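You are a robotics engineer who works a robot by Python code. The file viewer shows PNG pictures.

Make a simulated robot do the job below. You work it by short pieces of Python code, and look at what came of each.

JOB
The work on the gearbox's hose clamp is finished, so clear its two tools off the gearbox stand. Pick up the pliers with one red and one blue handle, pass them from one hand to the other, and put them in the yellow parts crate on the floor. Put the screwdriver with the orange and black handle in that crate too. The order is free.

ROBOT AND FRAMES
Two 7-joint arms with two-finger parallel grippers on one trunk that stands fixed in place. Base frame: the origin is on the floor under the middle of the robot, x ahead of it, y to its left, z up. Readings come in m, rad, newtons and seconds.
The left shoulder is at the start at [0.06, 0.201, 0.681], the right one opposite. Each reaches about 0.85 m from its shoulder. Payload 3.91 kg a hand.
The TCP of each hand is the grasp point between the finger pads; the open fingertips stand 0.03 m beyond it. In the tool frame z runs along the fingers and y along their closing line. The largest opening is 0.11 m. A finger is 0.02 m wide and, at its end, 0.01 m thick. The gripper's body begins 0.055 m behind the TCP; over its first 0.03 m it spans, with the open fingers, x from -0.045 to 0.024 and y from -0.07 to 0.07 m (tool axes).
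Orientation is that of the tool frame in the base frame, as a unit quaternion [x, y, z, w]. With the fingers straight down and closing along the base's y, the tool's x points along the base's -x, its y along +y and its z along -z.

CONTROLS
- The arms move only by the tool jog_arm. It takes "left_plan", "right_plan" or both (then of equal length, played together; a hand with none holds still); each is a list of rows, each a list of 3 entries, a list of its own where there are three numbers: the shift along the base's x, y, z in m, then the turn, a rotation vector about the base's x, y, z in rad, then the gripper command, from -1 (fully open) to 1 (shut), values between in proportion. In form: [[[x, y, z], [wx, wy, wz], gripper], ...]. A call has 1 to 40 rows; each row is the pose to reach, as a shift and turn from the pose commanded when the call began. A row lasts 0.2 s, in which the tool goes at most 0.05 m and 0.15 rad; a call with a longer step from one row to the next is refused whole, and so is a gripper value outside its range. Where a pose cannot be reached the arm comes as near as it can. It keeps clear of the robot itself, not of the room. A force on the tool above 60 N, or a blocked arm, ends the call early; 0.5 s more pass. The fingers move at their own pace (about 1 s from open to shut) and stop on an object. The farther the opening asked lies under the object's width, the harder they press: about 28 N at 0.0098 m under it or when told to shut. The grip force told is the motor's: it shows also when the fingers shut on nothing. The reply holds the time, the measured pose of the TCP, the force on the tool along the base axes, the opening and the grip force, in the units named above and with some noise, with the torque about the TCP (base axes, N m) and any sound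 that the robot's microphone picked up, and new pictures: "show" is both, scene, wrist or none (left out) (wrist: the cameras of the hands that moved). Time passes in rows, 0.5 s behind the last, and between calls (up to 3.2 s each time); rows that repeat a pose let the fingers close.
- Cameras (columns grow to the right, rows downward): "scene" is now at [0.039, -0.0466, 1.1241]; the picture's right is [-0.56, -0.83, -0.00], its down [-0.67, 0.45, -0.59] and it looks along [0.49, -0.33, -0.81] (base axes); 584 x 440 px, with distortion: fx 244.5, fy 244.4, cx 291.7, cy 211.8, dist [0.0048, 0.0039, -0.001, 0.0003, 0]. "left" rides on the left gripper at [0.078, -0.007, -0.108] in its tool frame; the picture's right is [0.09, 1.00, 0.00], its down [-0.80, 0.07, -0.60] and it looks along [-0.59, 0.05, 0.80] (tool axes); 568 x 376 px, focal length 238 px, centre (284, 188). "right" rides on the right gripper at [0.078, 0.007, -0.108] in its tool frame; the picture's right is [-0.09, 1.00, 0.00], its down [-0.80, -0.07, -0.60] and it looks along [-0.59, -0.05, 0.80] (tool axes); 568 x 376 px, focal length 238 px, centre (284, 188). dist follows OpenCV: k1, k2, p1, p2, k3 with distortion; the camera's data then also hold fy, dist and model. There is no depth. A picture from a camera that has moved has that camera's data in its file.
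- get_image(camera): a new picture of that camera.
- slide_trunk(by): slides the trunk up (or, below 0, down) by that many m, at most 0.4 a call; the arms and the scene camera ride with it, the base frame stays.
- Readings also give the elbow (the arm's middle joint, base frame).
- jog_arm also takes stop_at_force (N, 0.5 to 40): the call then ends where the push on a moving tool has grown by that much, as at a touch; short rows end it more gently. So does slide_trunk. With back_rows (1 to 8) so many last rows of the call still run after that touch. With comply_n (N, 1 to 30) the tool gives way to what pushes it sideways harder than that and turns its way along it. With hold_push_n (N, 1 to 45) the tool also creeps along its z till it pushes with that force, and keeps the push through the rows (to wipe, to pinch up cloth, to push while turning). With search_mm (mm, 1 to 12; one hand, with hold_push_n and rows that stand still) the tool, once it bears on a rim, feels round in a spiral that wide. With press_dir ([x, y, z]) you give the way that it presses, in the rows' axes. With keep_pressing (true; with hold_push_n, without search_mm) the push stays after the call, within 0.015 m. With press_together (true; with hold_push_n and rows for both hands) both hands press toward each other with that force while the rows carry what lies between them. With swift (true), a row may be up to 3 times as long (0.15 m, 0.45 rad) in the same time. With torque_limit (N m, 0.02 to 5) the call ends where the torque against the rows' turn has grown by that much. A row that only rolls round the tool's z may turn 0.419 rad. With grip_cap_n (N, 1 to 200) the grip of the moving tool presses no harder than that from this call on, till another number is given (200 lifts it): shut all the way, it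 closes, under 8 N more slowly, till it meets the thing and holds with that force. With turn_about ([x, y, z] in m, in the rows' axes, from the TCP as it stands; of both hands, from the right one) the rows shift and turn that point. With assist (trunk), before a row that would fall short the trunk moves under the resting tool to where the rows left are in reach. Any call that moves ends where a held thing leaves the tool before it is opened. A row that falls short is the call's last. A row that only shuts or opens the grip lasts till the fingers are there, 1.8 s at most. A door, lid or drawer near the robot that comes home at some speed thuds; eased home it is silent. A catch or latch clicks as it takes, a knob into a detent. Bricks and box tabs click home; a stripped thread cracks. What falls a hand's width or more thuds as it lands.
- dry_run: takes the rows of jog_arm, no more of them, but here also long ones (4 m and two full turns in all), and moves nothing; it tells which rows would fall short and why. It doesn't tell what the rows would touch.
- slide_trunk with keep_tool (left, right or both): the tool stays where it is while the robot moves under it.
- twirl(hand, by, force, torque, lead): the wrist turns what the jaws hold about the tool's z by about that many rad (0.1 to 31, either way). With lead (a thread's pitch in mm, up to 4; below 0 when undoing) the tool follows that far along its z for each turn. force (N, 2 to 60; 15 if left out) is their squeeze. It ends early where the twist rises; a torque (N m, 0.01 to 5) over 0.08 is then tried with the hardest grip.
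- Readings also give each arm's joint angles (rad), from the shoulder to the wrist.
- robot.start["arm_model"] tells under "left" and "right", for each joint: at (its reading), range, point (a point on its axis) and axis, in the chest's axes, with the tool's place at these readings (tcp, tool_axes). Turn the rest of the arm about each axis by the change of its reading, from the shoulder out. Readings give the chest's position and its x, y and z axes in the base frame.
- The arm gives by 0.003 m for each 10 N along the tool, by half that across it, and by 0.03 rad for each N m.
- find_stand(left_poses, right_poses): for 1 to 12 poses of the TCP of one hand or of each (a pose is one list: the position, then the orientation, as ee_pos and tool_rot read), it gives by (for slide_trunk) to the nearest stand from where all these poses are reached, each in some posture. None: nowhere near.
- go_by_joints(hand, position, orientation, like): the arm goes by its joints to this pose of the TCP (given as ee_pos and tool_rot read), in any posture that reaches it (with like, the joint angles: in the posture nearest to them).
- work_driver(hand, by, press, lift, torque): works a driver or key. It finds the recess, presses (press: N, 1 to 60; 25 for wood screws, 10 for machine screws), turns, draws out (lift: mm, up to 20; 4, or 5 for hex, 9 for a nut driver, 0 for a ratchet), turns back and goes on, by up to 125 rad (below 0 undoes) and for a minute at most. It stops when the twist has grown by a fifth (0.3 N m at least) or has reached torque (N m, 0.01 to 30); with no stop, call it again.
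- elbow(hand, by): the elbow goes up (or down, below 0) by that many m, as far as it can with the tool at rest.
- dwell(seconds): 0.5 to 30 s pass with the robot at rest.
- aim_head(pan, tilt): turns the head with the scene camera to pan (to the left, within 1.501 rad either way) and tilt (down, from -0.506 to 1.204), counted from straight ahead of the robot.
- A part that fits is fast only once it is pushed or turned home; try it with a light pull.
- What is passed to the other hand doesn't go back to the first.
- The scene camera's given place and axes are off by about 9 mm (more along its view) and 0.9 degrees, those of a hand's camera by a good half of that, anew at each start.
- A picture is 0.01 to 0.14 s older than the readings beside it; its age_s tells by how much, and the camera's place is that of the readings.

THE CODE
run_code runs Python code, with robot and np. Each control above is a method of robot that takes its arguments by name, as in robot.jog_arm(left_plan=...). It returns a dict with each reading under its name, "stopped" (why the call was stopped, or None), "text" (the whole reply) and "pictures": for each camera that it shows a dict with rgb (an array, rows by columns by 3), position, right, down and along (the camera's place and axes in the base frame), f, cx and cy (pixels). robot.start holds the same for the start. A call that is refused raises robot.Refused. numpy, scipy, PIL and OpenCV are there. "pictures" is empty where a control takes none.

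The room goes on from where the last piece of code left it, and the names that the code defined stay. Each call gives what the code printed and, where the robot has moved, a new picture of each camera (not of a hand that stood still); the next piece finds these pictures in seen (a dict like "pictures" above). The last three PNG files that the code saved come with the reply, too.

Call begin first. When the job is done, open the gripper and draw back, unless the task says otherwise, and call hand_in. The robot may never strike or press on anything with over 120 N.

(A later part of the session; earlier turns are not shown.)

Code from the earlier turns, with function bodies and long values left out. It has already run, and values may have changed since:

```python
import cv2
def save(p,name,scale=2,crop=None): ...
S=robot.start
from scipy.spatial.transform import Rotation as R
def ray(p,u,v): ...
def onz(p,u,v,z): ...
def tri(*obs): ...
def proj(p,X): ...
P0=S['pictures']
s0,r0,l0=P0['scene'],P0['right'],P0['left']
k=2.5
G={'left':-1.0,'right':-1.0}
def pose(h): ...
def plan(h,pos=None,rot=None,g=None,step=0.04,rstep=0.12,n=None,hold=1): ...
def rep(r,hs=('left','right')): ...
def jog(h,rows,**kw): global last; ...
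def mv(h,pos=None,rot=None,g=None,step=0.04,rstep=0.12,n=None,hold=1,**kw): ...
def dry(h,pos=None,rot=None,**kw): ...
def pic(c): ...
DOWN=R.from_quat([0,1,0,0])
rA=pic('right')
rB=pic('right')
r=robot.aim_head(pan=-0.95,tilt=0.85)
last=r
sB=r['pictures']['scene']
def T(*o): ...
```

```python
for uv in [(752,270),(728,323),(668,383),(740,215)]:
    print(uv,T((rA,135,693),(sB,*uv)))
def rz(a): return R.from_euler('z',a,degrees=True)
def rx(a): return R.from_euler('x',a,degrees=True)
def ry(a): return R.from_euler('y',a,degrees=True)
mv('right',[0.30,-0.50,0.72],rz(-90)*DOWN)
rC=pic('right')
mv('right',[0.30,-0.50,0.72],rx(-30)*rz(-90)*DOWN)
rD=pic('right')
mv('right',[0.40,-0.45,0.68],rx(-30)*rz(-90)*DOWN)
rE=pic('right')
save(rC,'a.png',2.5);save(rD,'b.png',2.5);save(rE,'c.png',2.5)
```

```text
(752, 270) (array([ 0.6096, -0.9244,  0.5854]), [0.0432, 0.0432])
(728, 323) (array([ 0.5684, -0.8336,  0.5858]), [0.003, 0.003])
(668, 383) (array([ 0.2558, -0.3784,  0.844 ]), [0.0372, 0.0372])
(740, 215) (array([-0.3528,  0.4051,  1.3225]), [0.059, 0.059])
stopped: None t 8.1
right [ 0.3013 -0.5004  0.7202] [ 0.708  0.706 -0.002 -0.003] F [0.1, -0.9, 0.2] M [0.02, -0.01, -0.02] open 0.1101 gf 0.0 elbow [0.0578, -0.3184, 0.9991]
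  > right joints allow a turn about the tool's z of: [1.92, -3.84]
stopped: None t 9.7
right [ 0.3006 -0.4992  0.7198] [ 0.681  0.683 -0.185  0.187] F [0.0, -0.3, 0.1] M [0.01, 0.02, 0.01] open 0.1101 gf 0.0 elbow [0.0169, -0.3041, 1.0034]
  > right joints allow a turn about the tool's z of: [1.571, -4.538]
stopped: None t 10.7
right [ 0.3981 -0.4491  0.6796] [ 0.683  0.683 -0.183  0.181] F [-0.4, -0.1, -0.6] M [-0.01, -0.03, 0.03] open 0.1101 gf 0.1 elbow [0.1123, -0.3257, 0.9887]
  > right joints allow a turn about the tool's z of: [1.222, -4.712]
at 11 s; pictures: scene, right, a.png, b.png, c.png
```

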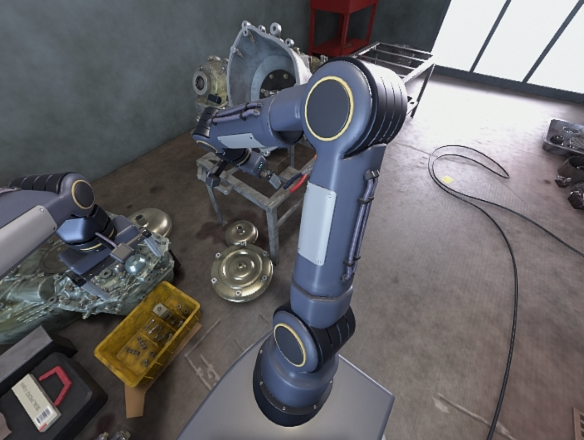

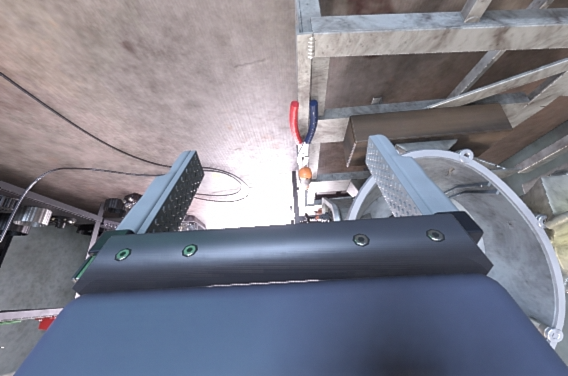

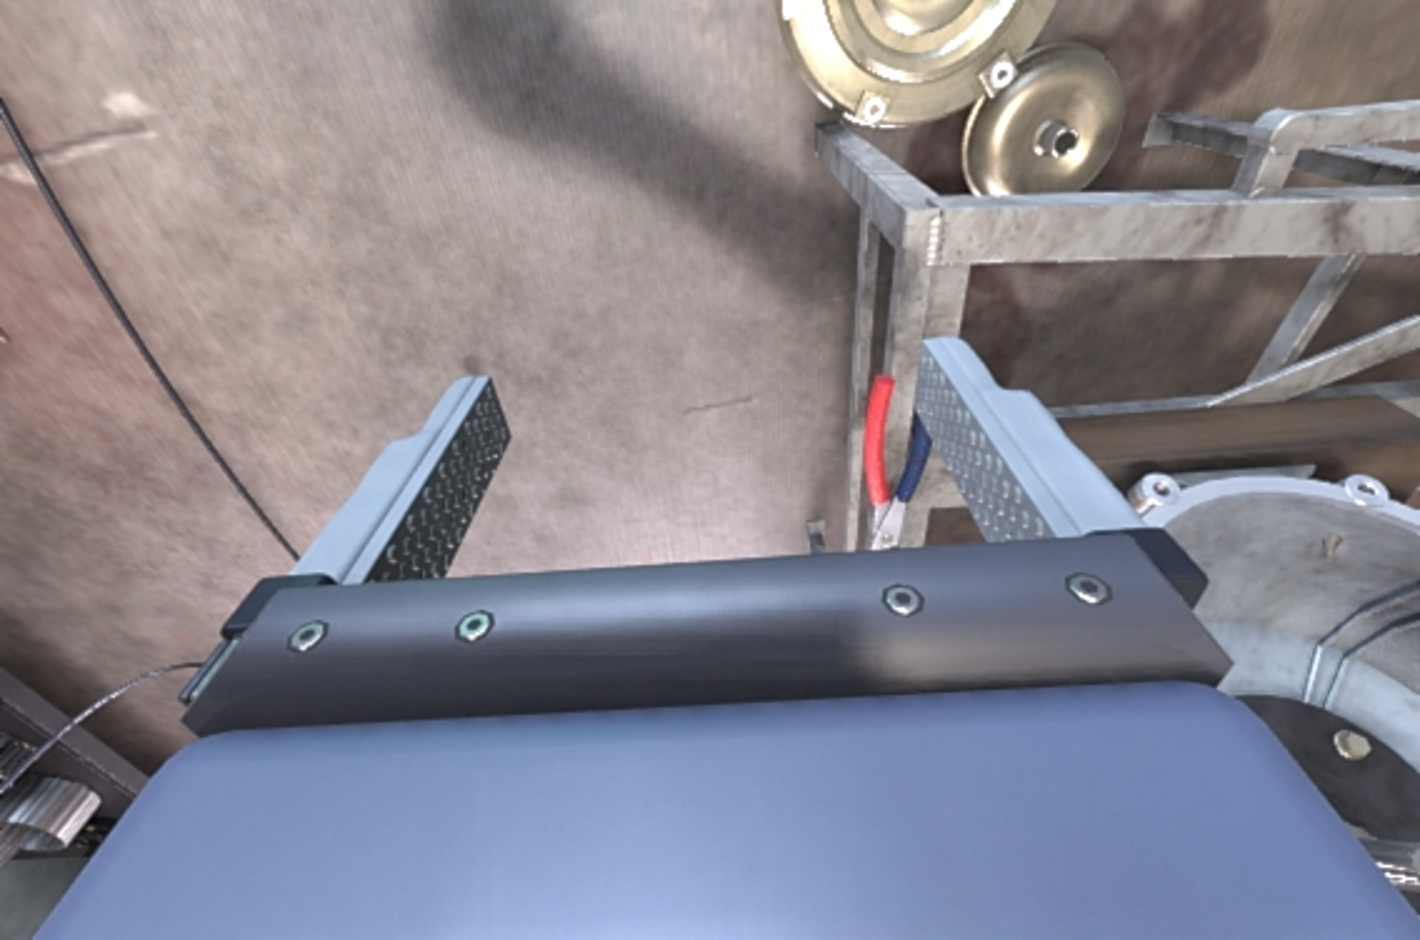

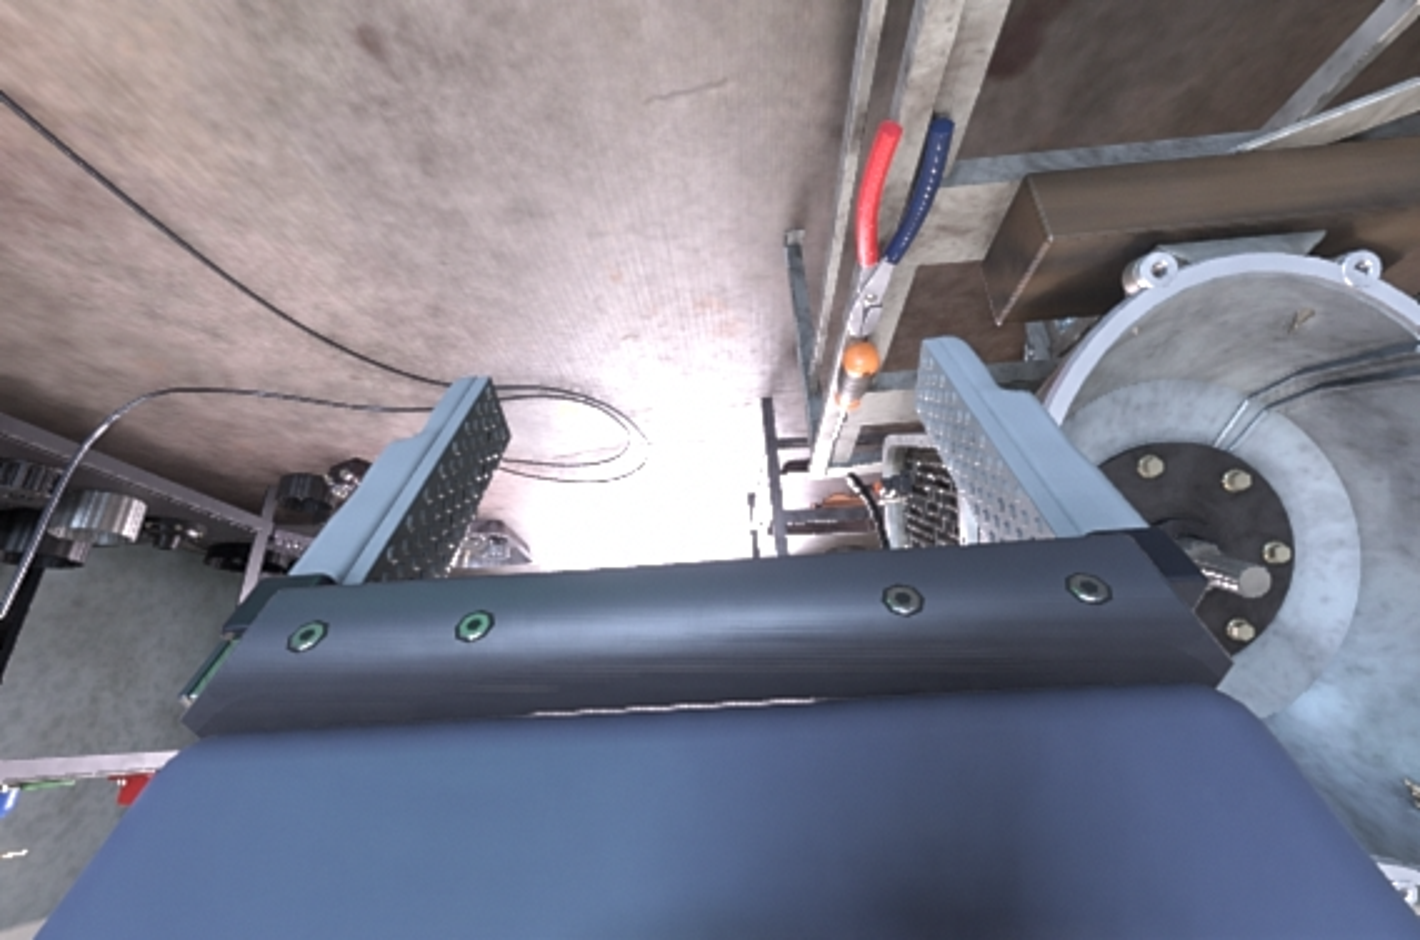

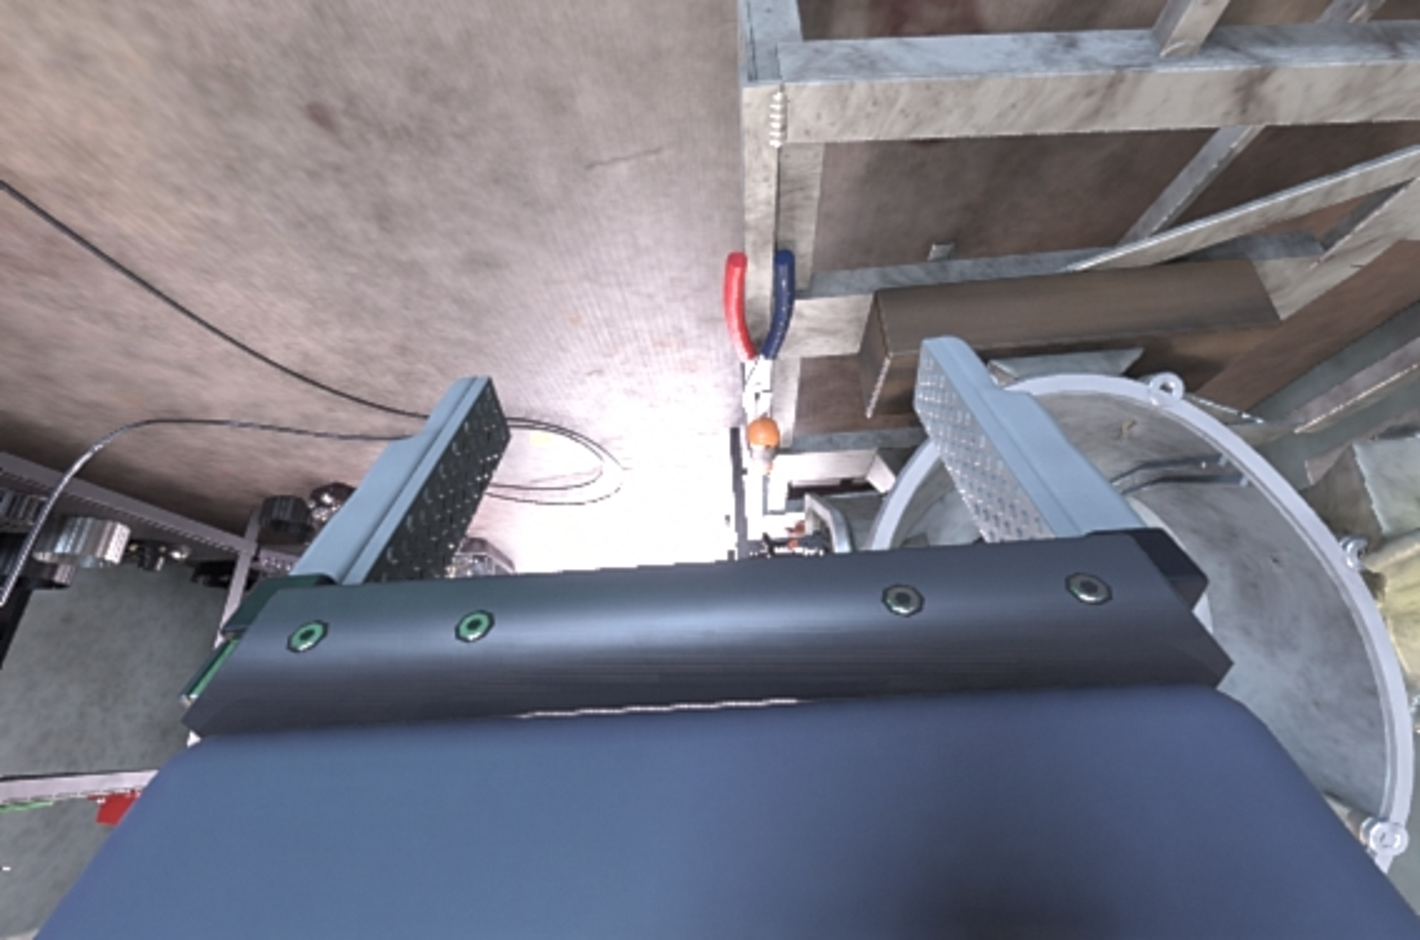

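```python
print('boss1',T((rC,1160,490),(rD,1159,269),(sB,668,383)))
print('boss2',T((rC,1365,490),(rD,1361,268),(rE,1165,388)))
print('red end',T((r0,335,372),(rA,428,362),(rB,673,386),(rC,884,380),(rD,890,126),(rE,736,257)))
print('blue end',T((r0,358,422),(rB,677,427),(rD,942,122),(rE,784,255)))
print('red start',T((r0,125,398),(rA,265,382),(rB,514,406),(rC,880,503),(rD,867,264),(rE,749,358)))
print('blue start',T((r0,150,428),(rA,282,405),(rB,524,429),(rC,903,500),(rD,890,261),(rE,767,357)))
print('pivot',T((r0,63,423),(rA,218,402),(rC,887,540),(rD,871,300)))
print('sd butt',T((rA,100,421),(rB,343,445),(rD,861,357),(rE,763,433)))
print('weld',T((r0,530,394),(rA,575,379),(rB,810,401),(rC,935,240),(rE,776,118)))
for uv in [(752,270),(728,323),(740,215),(724,104)]:
    print(uv,[onz(sB,uv[0]/2.5,uv[1]/2.5,z) for z in (0.55,0.6,0.7,0.8,0.9)])
save(rE,'a.png',6,(240,0,400,230));save(rD,'b.png',6,(290,0,450,230))
```

```text
boss1 (array([ 0.5806, -0.6882,  0.5303]), [0.0064, 0.0058, 0.0121])
boss2 (array([ 0.6832, -0.681 ,  0.5443]), [0.0004, 0.0009, 0.0005])
red end (array([ 0.4128, -0.6333,  0.4499]), [0.0024, 0.0026, 0.0002, 0.0011, 0.0032, 0.0006])
blue end (array([ 0.444 , -0.6343,  0.4499]), [0.0024, 0.0012, 0.0033, 0.0002])
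red start (array([ 0.4171, -0.7453,  0.4537]), [0.0024, 0.0026, 0.0018, 0.0013, 0.002, 0.0018])
blue start (array([ 0.4335, -0.7409,  0.457 ]), [0.002, 0.002, 0.0006, 0.0017, 0.0023, 0.0002])
pivot (array([ 0.424 , -0.7781,  0.4627]), [0.0013, 0.0016, 0.0008, 0.0021])
sd butt (array([ 0.4314, -0.8685,  0.4603]), [0.0027, 0.0009, 0.0042, 0.0011])
weld (array([ 0.4366, -0.5402,  0.4464]), [0.0012, 0.0019, 0.0017, 0.0018, 0.0002])
(752, 270) [array([ 0.6829, -1.0696,  0.55  ]), array([ 0.6261, -0.9838,  0.6   ]), array([ 0.5124, -0.8122,  0.7   ]), array([ 0.3988, -0.6406,  0.8   ]), array([ 0.2851, -0.469 ,  0.9   ])]
(728, 323) [array([ 0.6057, -0.8804,  0.55  ]), array([ 0.5555, -0.8109,  0.6   ]), array([ 0.4551, -0.6718,  0.7   ]), array([ 0.3547, -0.5327,  0.8   ]), array([ 0.2544, -0.3937,  0.9   ])]
(740, 215) [array([ 0.8535, -1.271 ,  0.55  ]), array([ 0.782 , -1.1678,  0.6   ]), array([ 0.639 , -0.9616,  0.7   ]), array([ 0.496 , -0.7553,  0.8   ]), array([ 0.353 , -0.5491,  0.9   ])]
(724, 104) [array([ 1.3784, -1.9306,  0.55  ]), array([ 1.2617, -1.7707,  0.6   ]), array([ 1.0284, -1.451 ,  0.7   ]), array([ 0.7951, -1.1312,  0.8   ]), array([ 0.5618, -0.8115,  0.9   ])]
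at 11 s; pictures: a.png, b.png
```

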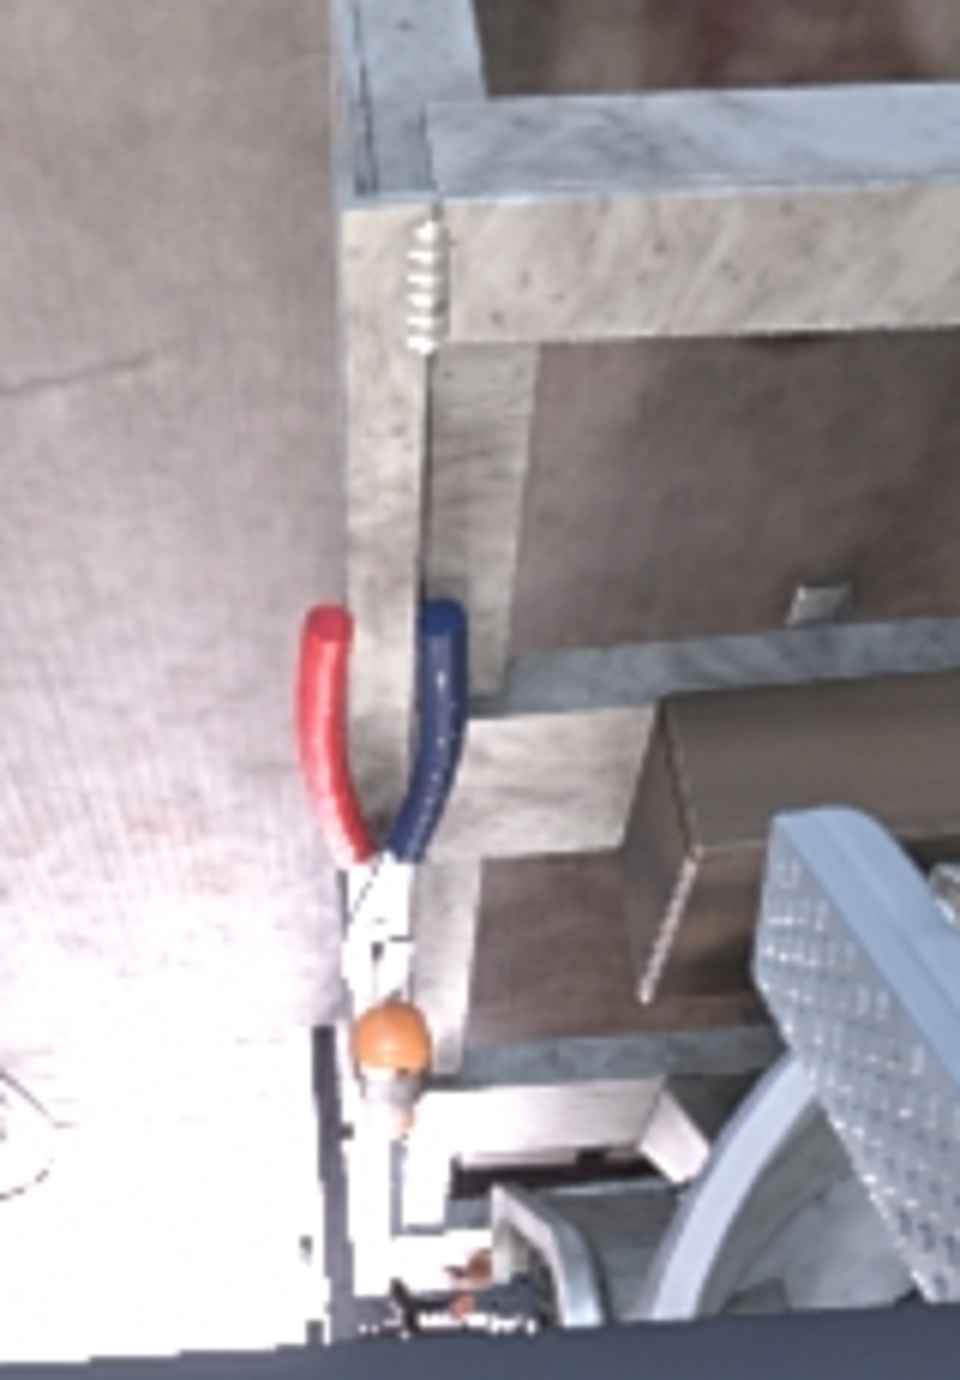

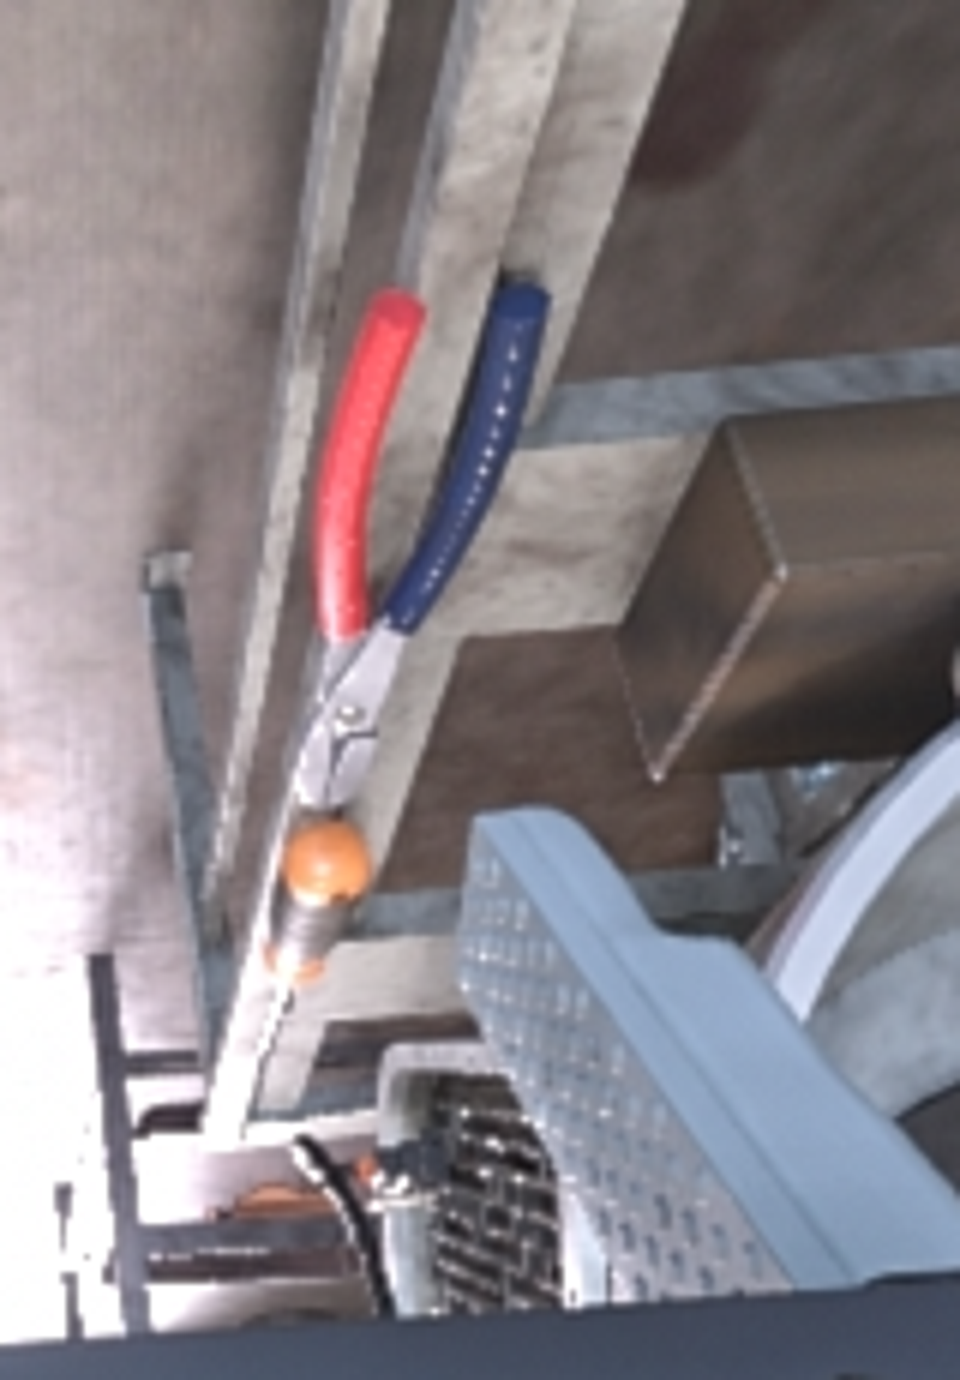

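```python
def ony(p,u,v,y,k=2.5):
    o,d=ray(p,u/k,v/k);return o+d*(y-o[1])/d[1]
print('rE',[ony(rE,*uv,-0.683) for uv in [(868,548),(895,485),(925,443),(1010,385),(1165,388),(1355,550),(1385,835)]])
print('rD',[ony(rD,*uv,-0.683) for uv in [(1040,400),(1075,345),(1159,269),(1361,268)]])
print('rA',[ony(rA,*uv,-0.683) for uv in [(140,695),(0,780),(215,660)]])
print('r0',[ony(r0,*uv,-0.683) for uv in [(0,800),(170,720)]])
print('sB',[ony(sB,*uv,-0.683) for uv in [(612,353),(668,383),(728,323),(752,270),(740,215),(757,170),(724,104),(690,70),(612,65),(570,180)]])
mv('right',[0.33,-0.42,0.74],rx(-75)*rz(-90)*DOWN)
rF=pic('right')
save(rF,'a.png',2.5)
```

```text
rE [array([ 0.4794, -0.683 ,  0.6386]), array([ 0.502, -0.683,  0.599]), array([ 0.5257, -0.683 ,  0.5713]), array([ 0.5886, -0.683 ,  0.5331]), array([ 0.6847, -0.683 ,  0.5438]), array([ 0.7508, -0.683 ,  0.6569]), array([ 0.7018, -0.683 ,  0.795 ])]
rD [array([ 0.4792, -0.683 ,  0.6141]), array([ 0.5083, -0.683 ,  0.5795]), array([ 0.5728, -0.683 ,  0.5297]), array([ 0.6857, -0.683 ,  0.5418])]
rA [array([ 0.4501, -0.683 ,  0.6716]), array([ 0.4309, -0.683 ,  0.715 ]), array([ 0.4683, -0.683 ,  0.6418])]
r0 [array([ 0.4737, -0.683 ,  0.6322]), array([ 0.5071, -0.683 ,  0.5841])]
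sB [array([ 0.7019, -0.683 ,  0.5558]), array([ 0.5821, -0.683 ,  0.546 ]), array([ 0.4632, -0.683 ,  0.6919]), array([ 0.4269, -0.683 ,  0.7753]), array([ 0.4458, -0.683 ,  0.8351]), array([ 0.4242, -0.683 ,  0.8865]), array([ 0.468 , -0.683 ,  0.9402]), array([ 0.5117, -0.683 ,  0.9635]), array([ 0.6235, -0.683 ,  0.9539]), array([ 0.7285, -0.683 ,  0.8145])]
stopped: None t 12.6
right [ 0.3317 -0.42    0.7412] [ 0.56   0.564 -0.426  0.432] F [-0.4, 1.4, 0.0] M [0.0, 0.01, -0.02] open 0.1101 gf 0.1 elbow [0.1083, -0.3154, 0.9967]
  > right joints allow a turn about the tool's z of: [0.524, -5.236]
at 13 s; pictures: scene, right, a.png
```

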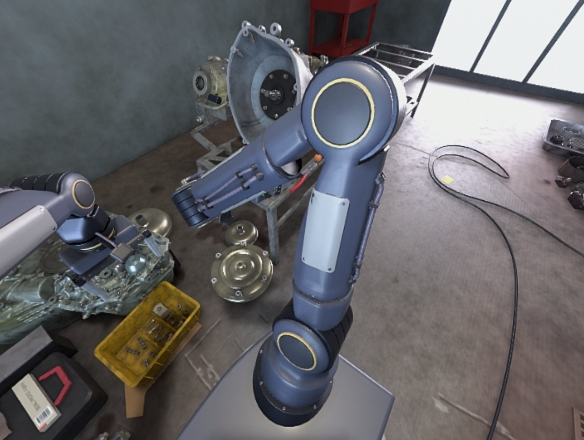

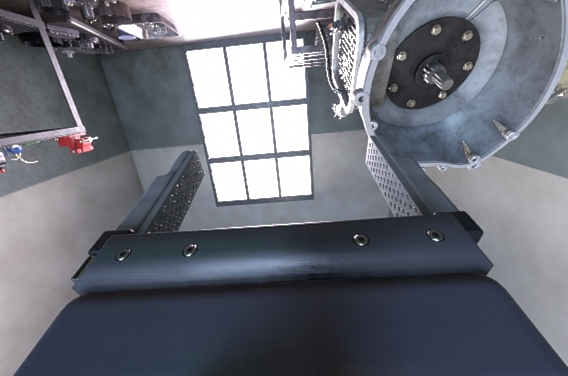

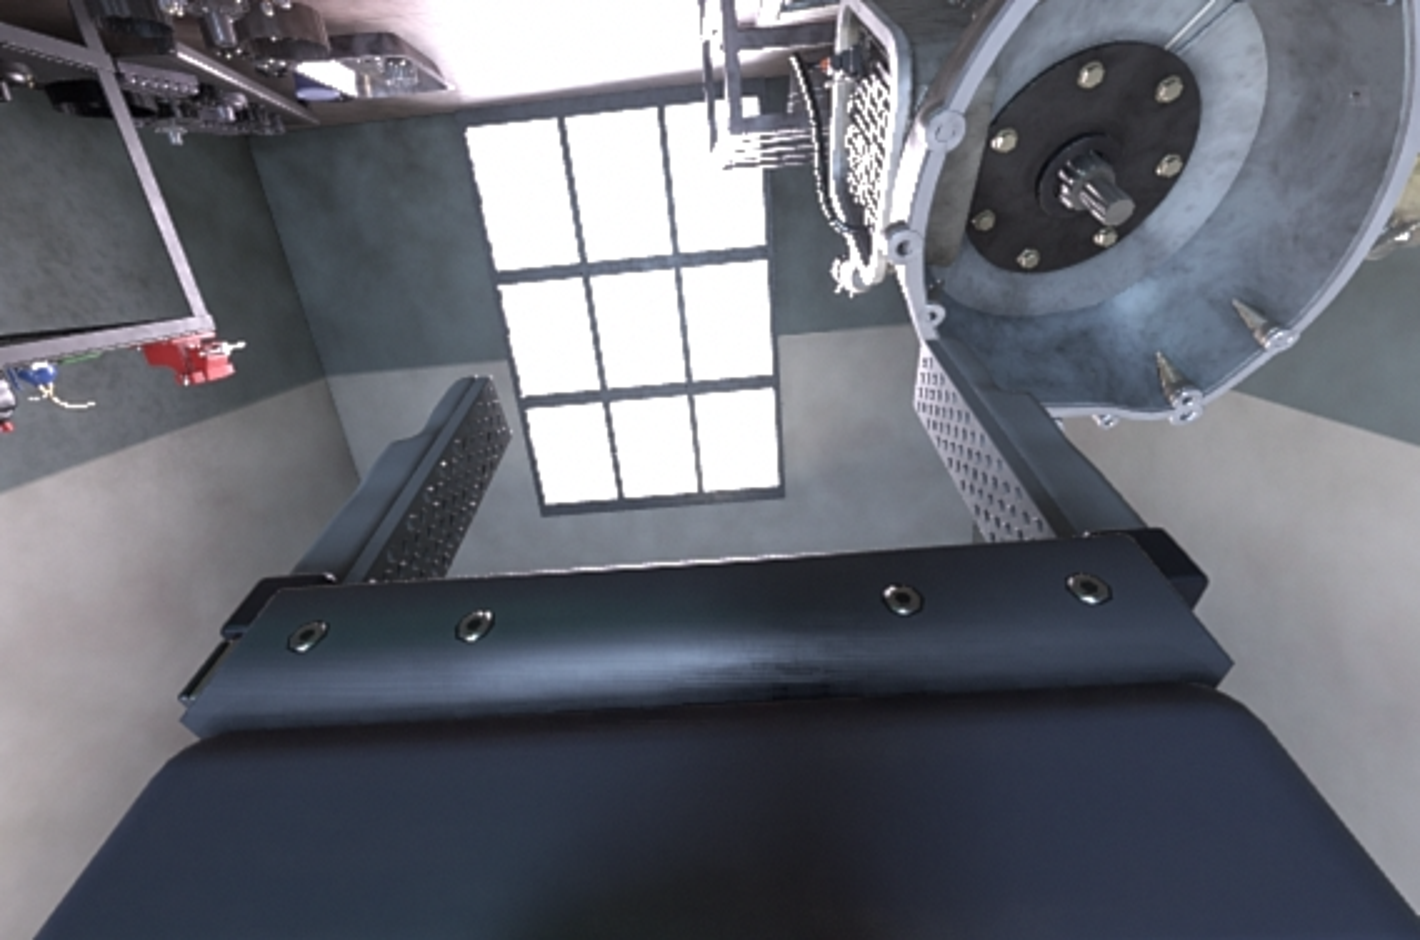

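```python
print('bossA',T((rF,945,130),(rA,143,695),(sB,728,323)), T((rF,945,130),(rA,143,695)))
print('bossB',T((rF,903,243),(sB,752,270)))
print('bossC',T((rF,935,316),(sB,740,215)))
print('bossD',T((rF,1278,337),(rE,1385,835)))
print('rF',[ony(rF,*uv,-0.683) for uv in [(1000,0),(930,95),(925,130),(888,243),(920,340)]])
print('shaft',T((rF,1118,209),(rD,1254,580)))
print('hose',T((rF,825,68),(rD,878,487),(rB,82,573)))
print('block corner',T((rE,1100/2.5*0+ (240+695/6)*2.5,850/6*2.5),(rD,(290+782/6)*2.5,572/6*2.5)))
print('block corner2',T((rE,(240+648/6)*2.5,1000/6*2.5),(rD,(290+657/6)*2.5,778/6*2.5)))
print('block corner3',T((rE,(240+663/6)*2.5,700/6*2.5),(rD,(290+728/6)*2.5,423/6*2.5)))
print('cross near',T((rE,(240+475/6)*2.5,718/6*2.5),(rD,(290+520/6)*2.5,450/6*2.5)))
print('cross far',T((rE,(240+482/6)*2.5,857/6*2.5),(rD,(290+463/6)*2.5,637/6*2.5)))
print('flange',T((rE,(240+540/6)*2.5,343/6*2.5),(rC,970,264)))
for z in (0.46,0.465):
  print([onz(rB,u/5,130+v/5,z) for u,v in [(735,240),(690,240),(640,240),(490,248),(415,250),(165,260)]])
```

```text
bossA (array([ 0.4961, -0.7393,  0.6445]), [0.0067, 0.0052, 0.0104]) (array([ 0.4868, -0.7291,  0.6442]), [0.001, 0.001])
bossB (array([ 0.4836, -0.7811,  0.715 ]), [0.0084, 0.0084])
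bossC (array([ 0.5182, -0.8013,  0.775 ]), [0.0091, 0.0091])
bossD (array([ 0.8607, -0.8757,  0.8277]), [0.0017, 0.0017])
rF [array([ 0.4963, -0.683 ,  0.5902]), array([ 0.4611, -0.683 ,  0.631 ]), array([ 0.4591, -0.683 ,  0.6481]), array([ 0.4392, -0.683 ,  0.7071]), array([ 0.4608, -0.683 ,  0.7676])]
shaft (array([ 0.6448, -0.7977,  0.7015]), [0.0008, 0.0008])
hose (array([ 0.4591, -1.0088,  0.5414]), [0.0021, 0.004, 0.0032])
block corner (array([ 0.512 , -0.6766,  0.5049]), [0.0009, 0.0009])
block corner2 (array([ 0.514 , -0.7676,  0.5031]), [0.0016, 0.0016])
block corner3 (array([ 0.5108, -0.6751,  0.4524]), [0.0008, 0.0008])
cross near (array([ 0.4555, -0.6787,  0.4508]), [0.0004, 0.0004])
cross far (array([ 0.4635, -0.7658,  0.4411]), [0.0016, 0.0016])
flange (array([ 0.4623, -0.5561,  0.4465]), [0.0014, 0.0014])
[array([ 0.4341, -0.8524,  0.46  ]), array([ 0.4327, -0.8682,  0.46  ]), array([ 0.4311, -0.8856,  0.46  ]), array([ 0.4296, -0.9399,  0.46  ]), array([ 0.428 , -0.9667,  0.46  ]), array([ 0.424 , -1.0574,  0.46  ])]
[array([ 0.4311, -0.8487,  0.465 ]), array([ 0.4297, -0.8642,  0.465 ]), array([ 0.4281, -0.8815,  0.465 ]), array([ 0.4266, -0.935 ,  0.465 ]), array([ 0.425 , -0.9614,  0.465 ]), array([ 0.4211, -1.0508,  0.465 ])]
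at 13 s; pictures: none, as the robot has not moved
```

```python
mv('right',[0.25,-0.50,0.74],rz(20)*rx(-80)*rz(-90)*DOWN)
rG=pic('right')
mv('right',[0.45,-0.45,0.74],rz(15)*rx(-80)*rz(-90)*DOWN)
rH=pic('right')
save(rG,'a.png',2.5);save(rH,'b.png',2.5)
```

```text
stopped: None t 13.7
right [ 0.249  -0.502   0.7371] [ 0.44   0.627 -0.37   0.526] F [0.4, -0.1, -0.4] M [0.01, 0.03, -0.03] open 0.1101 gf 0.1 elbow [-0.0434, -0.2883, 0.9914]
  > right joints allow a turn about the tool's z of: [0.698, -6.283]
stopped: None t 15.4
right [ 0.4521 -0.4471  0.7413] [ 0.467  0.609 -0.391  0.509] F [-0.5, 0.3, 0.1] M [0.03, -0.01, -0.02] open 0.1101 gf 0.0 elbow [0.1672, -0.3115, 0.982]
  > right joints allow a turn about the tool's z of: [0.698, -5.236]
at 15 s; pictures: scene, right, a.png, b.png
```

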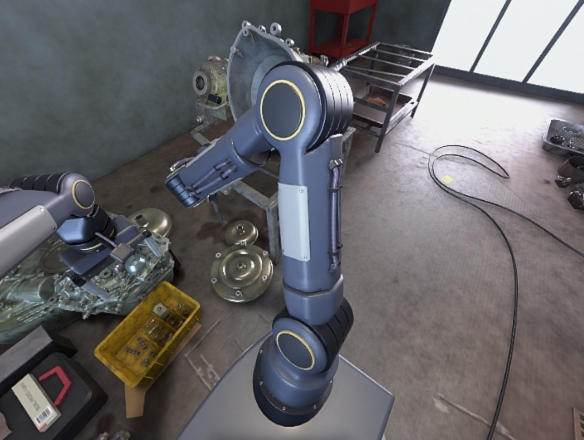

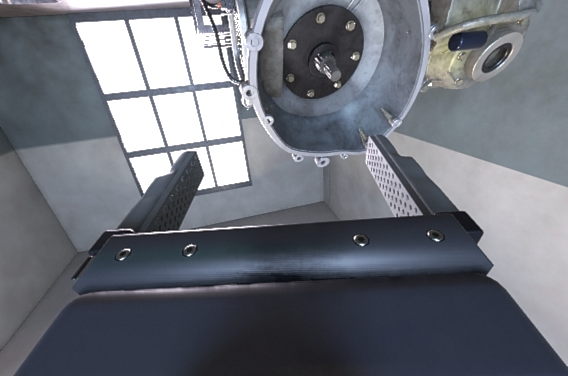

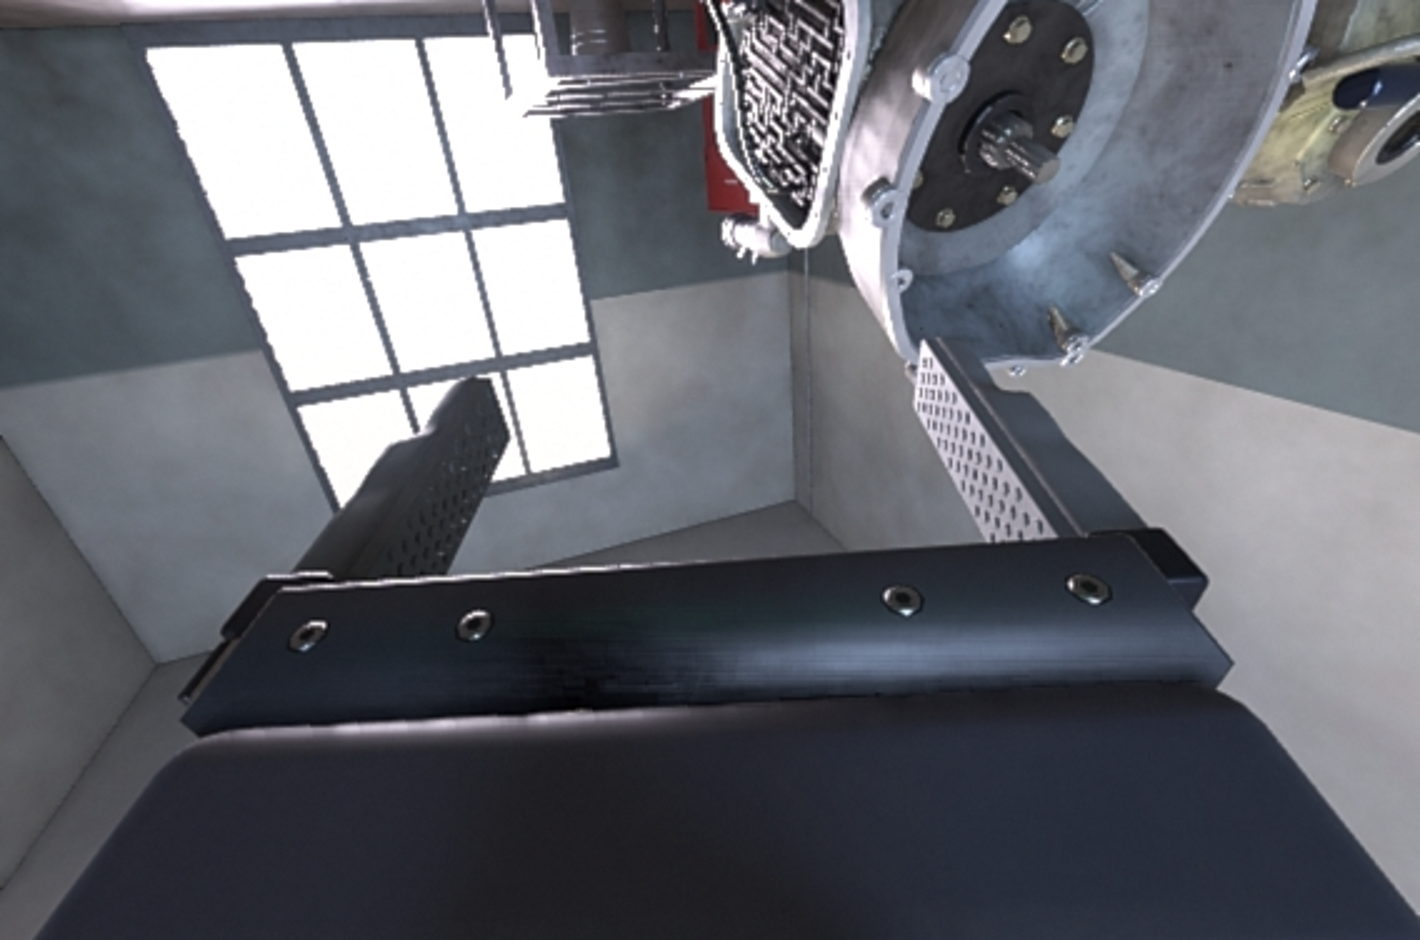

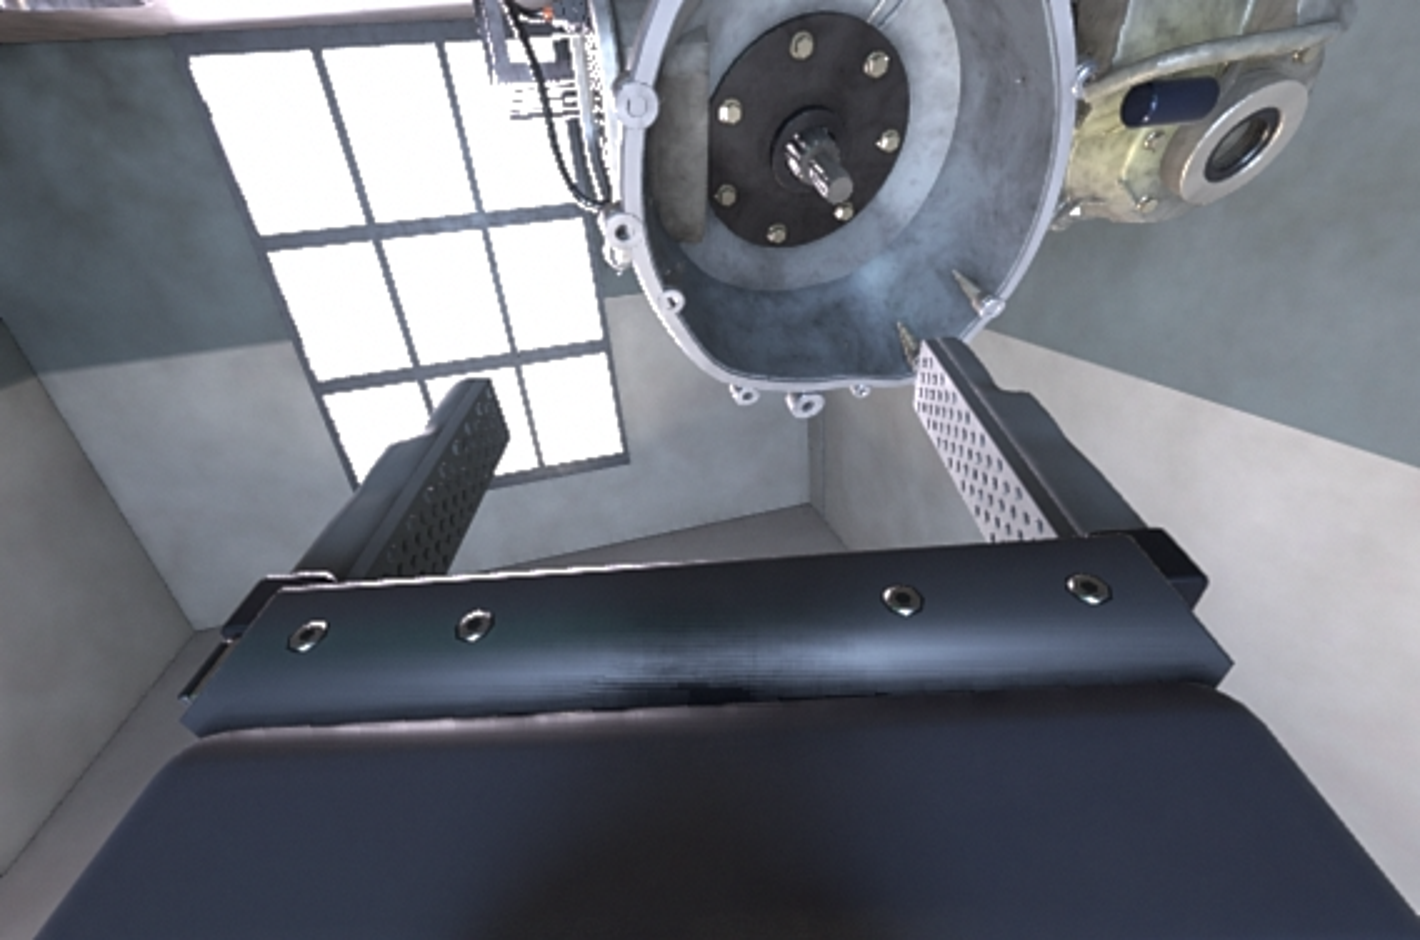

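```python
print('bossA',T((rF,945,130),(rG,949,76),(rH,636,104),(rA,143,695)))
print('bossB',T((rF,903,243),(rG,885,210),(rH,622,231)))
print('bossC',T((rF,935,316),(rG,903,280),(rH,673,299)))
print('bossD',T((rF,1278,337),(rG,1150,286),(rH,992,306)))
print('shaft',T((rF,1118,209),(rG,1046,171),(rH,839,188)))
print('pipe',T((rF,843,275),(rG,730,235),(rH,615,255)))
print('orange',T((rF,825,68),(rD,878,487),(rB,82,573),(rH,549,12)))
for h in ('left','right'): print(last[h+'_joint angles'])
print(last['trunk travel left (down, up)'],last['chest position'])
```

```text
bossA (array([ 0.4859, -0.7286,  0.6441]), [0.0005, 0.0016, 0.0011, 0.0016])
bossB (array([ 0.4708, -0.7647,  0.7125]), [0.0023, 0.0011, 0.0013])
bossC (array([ 0.5045, -0.7877,  0.7673]), [0.0012, 0.0006, 0.0006])
bossD (array([ 0.8037, -0.8127,  0.8148]), [0.0009, 0.0004, 0.001])
shaft (array([ 0.6487, -0.8068,  0.7021]), [0.0013, 0.0004, 0.0009])
pipe (array([ 0.4959, -1.1329,  0.7568]), [0.0031, 0.0058, 0.0084])
orange (array([ 0.4586, -1.0081,  0.5416]), [0.0019, 0.004, 0.0035, 0.0006])
[-0.775, 0.77, -0.099, 1.365, -0.209, 1.246, 0.787]
[0.021, 0.328, -0.024, 1.988, -1.894, 1.457, 2.272]
[-0.125, 0.465] [0.0013, -0.0011, 0.6798]
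at 15 s; pictures: none, as the robot has not moved
```

```python
from scipy.optimize import least_squares
def camframe(p):
    M=np.array([p['right'],p['down'],p['along']],float).T
    U,_,Vt=np.linalg.svd(M);return np.array(p['position'],float),U@Vt
def corr(p,c):
    o,M=camframe(p);M2=M@R.from_rotvec(c[3:6]).as_matrix()
    q=dict(p);q['position']=o+M@c[:3];q['right'],q['down'],q['along']=M2.T;return q
tracks=[
[(r0,125,398),(rA,265,382),(rB,514,406),(rC,880,503),(rD,867,264),(rE,749,358)],
[(r0,150,428),(rA,282,405),(rB,524,429),(rC,903,500),(rD,890,261),(rE,767,357)],
[(r0,63,423),(rA,218,402),(rC,887,540),(rD,871,300)],
[(r0,530,394),(rA,575,379),(rB,810,401),(rC,935,240),(rE,776,118)],
[(rF,945,130),(rG,949,76),(rH,636,104),(rA,143,695)],
[(rF,903,243),(rG,885,210),(rH,622,231)],
[(rF,935,316),(rG,903,280),(rH,673,299)],
[(rF,1278,337),(rG,1150,286),(rH,992,306)],
[(rF,1118,209),(rG,1046,171),(rH,839,188),(rD,1254,580)],
[(rC,1365,490),(rD,1361,268),(rE,1165,388)],
[(r0,637,421),(rA,646,414),(rC,1064,138)],
[(r0,652,253),(rA,661,263),(rB,800,279),(rC,873,108)],
[(r0,684,364),(rA,688,359),(rC,1002,75)],
[(rD,1151,466),(rF,1090,74),(rG,1017,29),(rH,801,45),(rC,1350,744)],
[(rD,1237,480),(rF,1168,89),(rG,1074,49),(rH,876,64)],
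]
def px(u): return (u+0.5)/2.5-0.5
tp,tR=np.array(S['right_ee_pos']),R.from_quat(S['right_tool_rot'])
fing=[((0.01,-0.055,0.03),(490,377)),((-0.01,-0.055,0.03),(511,436)),((0.01,0.055,0.03),(923,341)),((-0.01,0.055,0.03),(914,405))]
for X,uv in fing: print(proj(r0,tp+tR.apply(X))*2.5,uv)
def res(x,wf=0.0):
    c=x[:6];Xs=x[6:].reshape(-1,3);out=[]
    cache={}
    for X,t in zip(Xs,tracks):
        for p,u,v in t:
            if id(p) not in cache: cache[id(p)]=corr(p,c)
            out+=list(proj(cache[id(p)],X)-[u/2.5,v/2.5])
    q=corr(r0,c)
    for X,uv in fing: out+=list(wf*(proj(q,tp+tR.apply(X))-np.array(uv)/2.5))
    out+=list(c[:3]/0.004*0.7)+list(c[3:]/0.007*0.7)
    return np.array(out)
X0=np.array([T(*t)[0] for t in tracks])
for wf in (0,0.5):
    x0=np.r_[np.zeros(6),X0.ravel()]
    sol=least_squares(res,x0,args=(wf,),loss='soft_l1')
    print(wf,sol.x[:6],np.std(res(x0,wf)),np.std(sol.fun));print(sol.x[6:].reshape(-1,3)[:5])
    q=corr(r0,sol.x[:6])
    for X,uv in fing: print(proj(q,tp+tR.apply(X))*2.5,uv)
CR=sol.x[:6]
```

```text
[496.3592 374.5916] (490, 377)
[517.6273 437.8324] (511, 436)
[920.497  340.3476] (923, 341)
[911.5989 408.3708] (914, 405)
0 [-0.0007 -0.      0.0009 -0.0043 -0.0002  0.0071] 3.6820032926845636 3.7116249331132978
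[[ 0.4155 -0.744   0.4572]
 [ 0.4323 -0.7403  0.4598]
 [ 0.4234 -0.7787  0.4634]
 [ 0.4367 -0.5409  0.449 ]
 [ 0.4852 -0.7275  0.6464]]
[497.3329 372.9267] (490, 377)
[519.1485 436.4374] (511, 436)
[924.1029 335.3857] (923, 341)
[915.2254 403.9985] (914, 405)
0.5 [ 0.0002 -0.0006  0.0011 -0.0048 -0.0015  0.0063] 3.686492878981665 3.726437127176652
[[ 0.4155 -0.7437  0.457 ]
 [ 0.4324 -0.74    0.4595]
 [ 0.4235 -0.7788  0.463 ]
 [ 0.4368 -0.5406  0.4487]
 [ 0.4854 -0.7272  0.6462]]
[494.1314 374.5372] (490, 377)
[516.2156 437.9919] (511, 436)
[921.529 337.248] (923, 341)
[912.8255 405.8534] (914, 405)
at 15 s; pictures: none, as the robot has not moved
```

```python
rr=res(sol.x,0.5);i=0
for ti,t in enumerate(tracks):
    for o in t:
        if np.abs(rr[i:i+2]).max()>2: print('outlier',ti,o[1:],rr[i:i+2])
        i+=2
RP=rx(-15)*rz(-90)*DOWN
mv('right',[0.42,-0.50,0.62],RP,g=-0.45)
mv('right',[0.425,-0.62,0.56],RP)
rI=corr(pic('right'),CR)
mv('right',[0.425,-0.68,0.52],RP,step=0.02,stop_at_force=5)
rJ=corr(pic('right'),CR)
save(rI,'a.png',2.5);save(rJ,'b.png',2.5)
```

```text
outlier 13 (1151, 466) [0.56   2.2887]
outlier 13 (1350, 744) [-42.5939  -5.3874]
stopped: None t 17.9
right [ 0.4193 -0.5009  0.6211] [ 0.702  0.7   -0.093  0.093] F [-1.2, 0.1, -0.3] M [-0.02, -0.01, 0.01] open 0.0799 gf 0.1 elbow [0.1562, -0.3555, 0.9655]
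  > right joints allow a turn about the tool's z of: [1.745, -4.538]
stopped: None t 19.3
right [ 0.425 -0.619  0.561] [ 0.702  0.7   -0.093  0.093] F [0.2, -0.1, -0.4] M [0.0, 0.02, 0.03] open 0.0799 gf 0.1 elbow [0.1964, -0.4124, 0.9092]
  > right joints allow a turn about the tool's z of: [2.793, -4.363]
stopped: None t 22.7
right [ 0.4252 -0.6805  0.5198] [ 0.702  0.701 -0.093  0.092] F [0.4, -0.4, -0.5] M [-0.01, -0.01, 0.02] open 0.0799 gf 0.0 elbow [0.2126, -0.4434, 0.8619]
  > right joints allow a turn about the tool's z of: [2.618, -4.189]
at 23 s; pictures: scene, right, a.png, b.png
```

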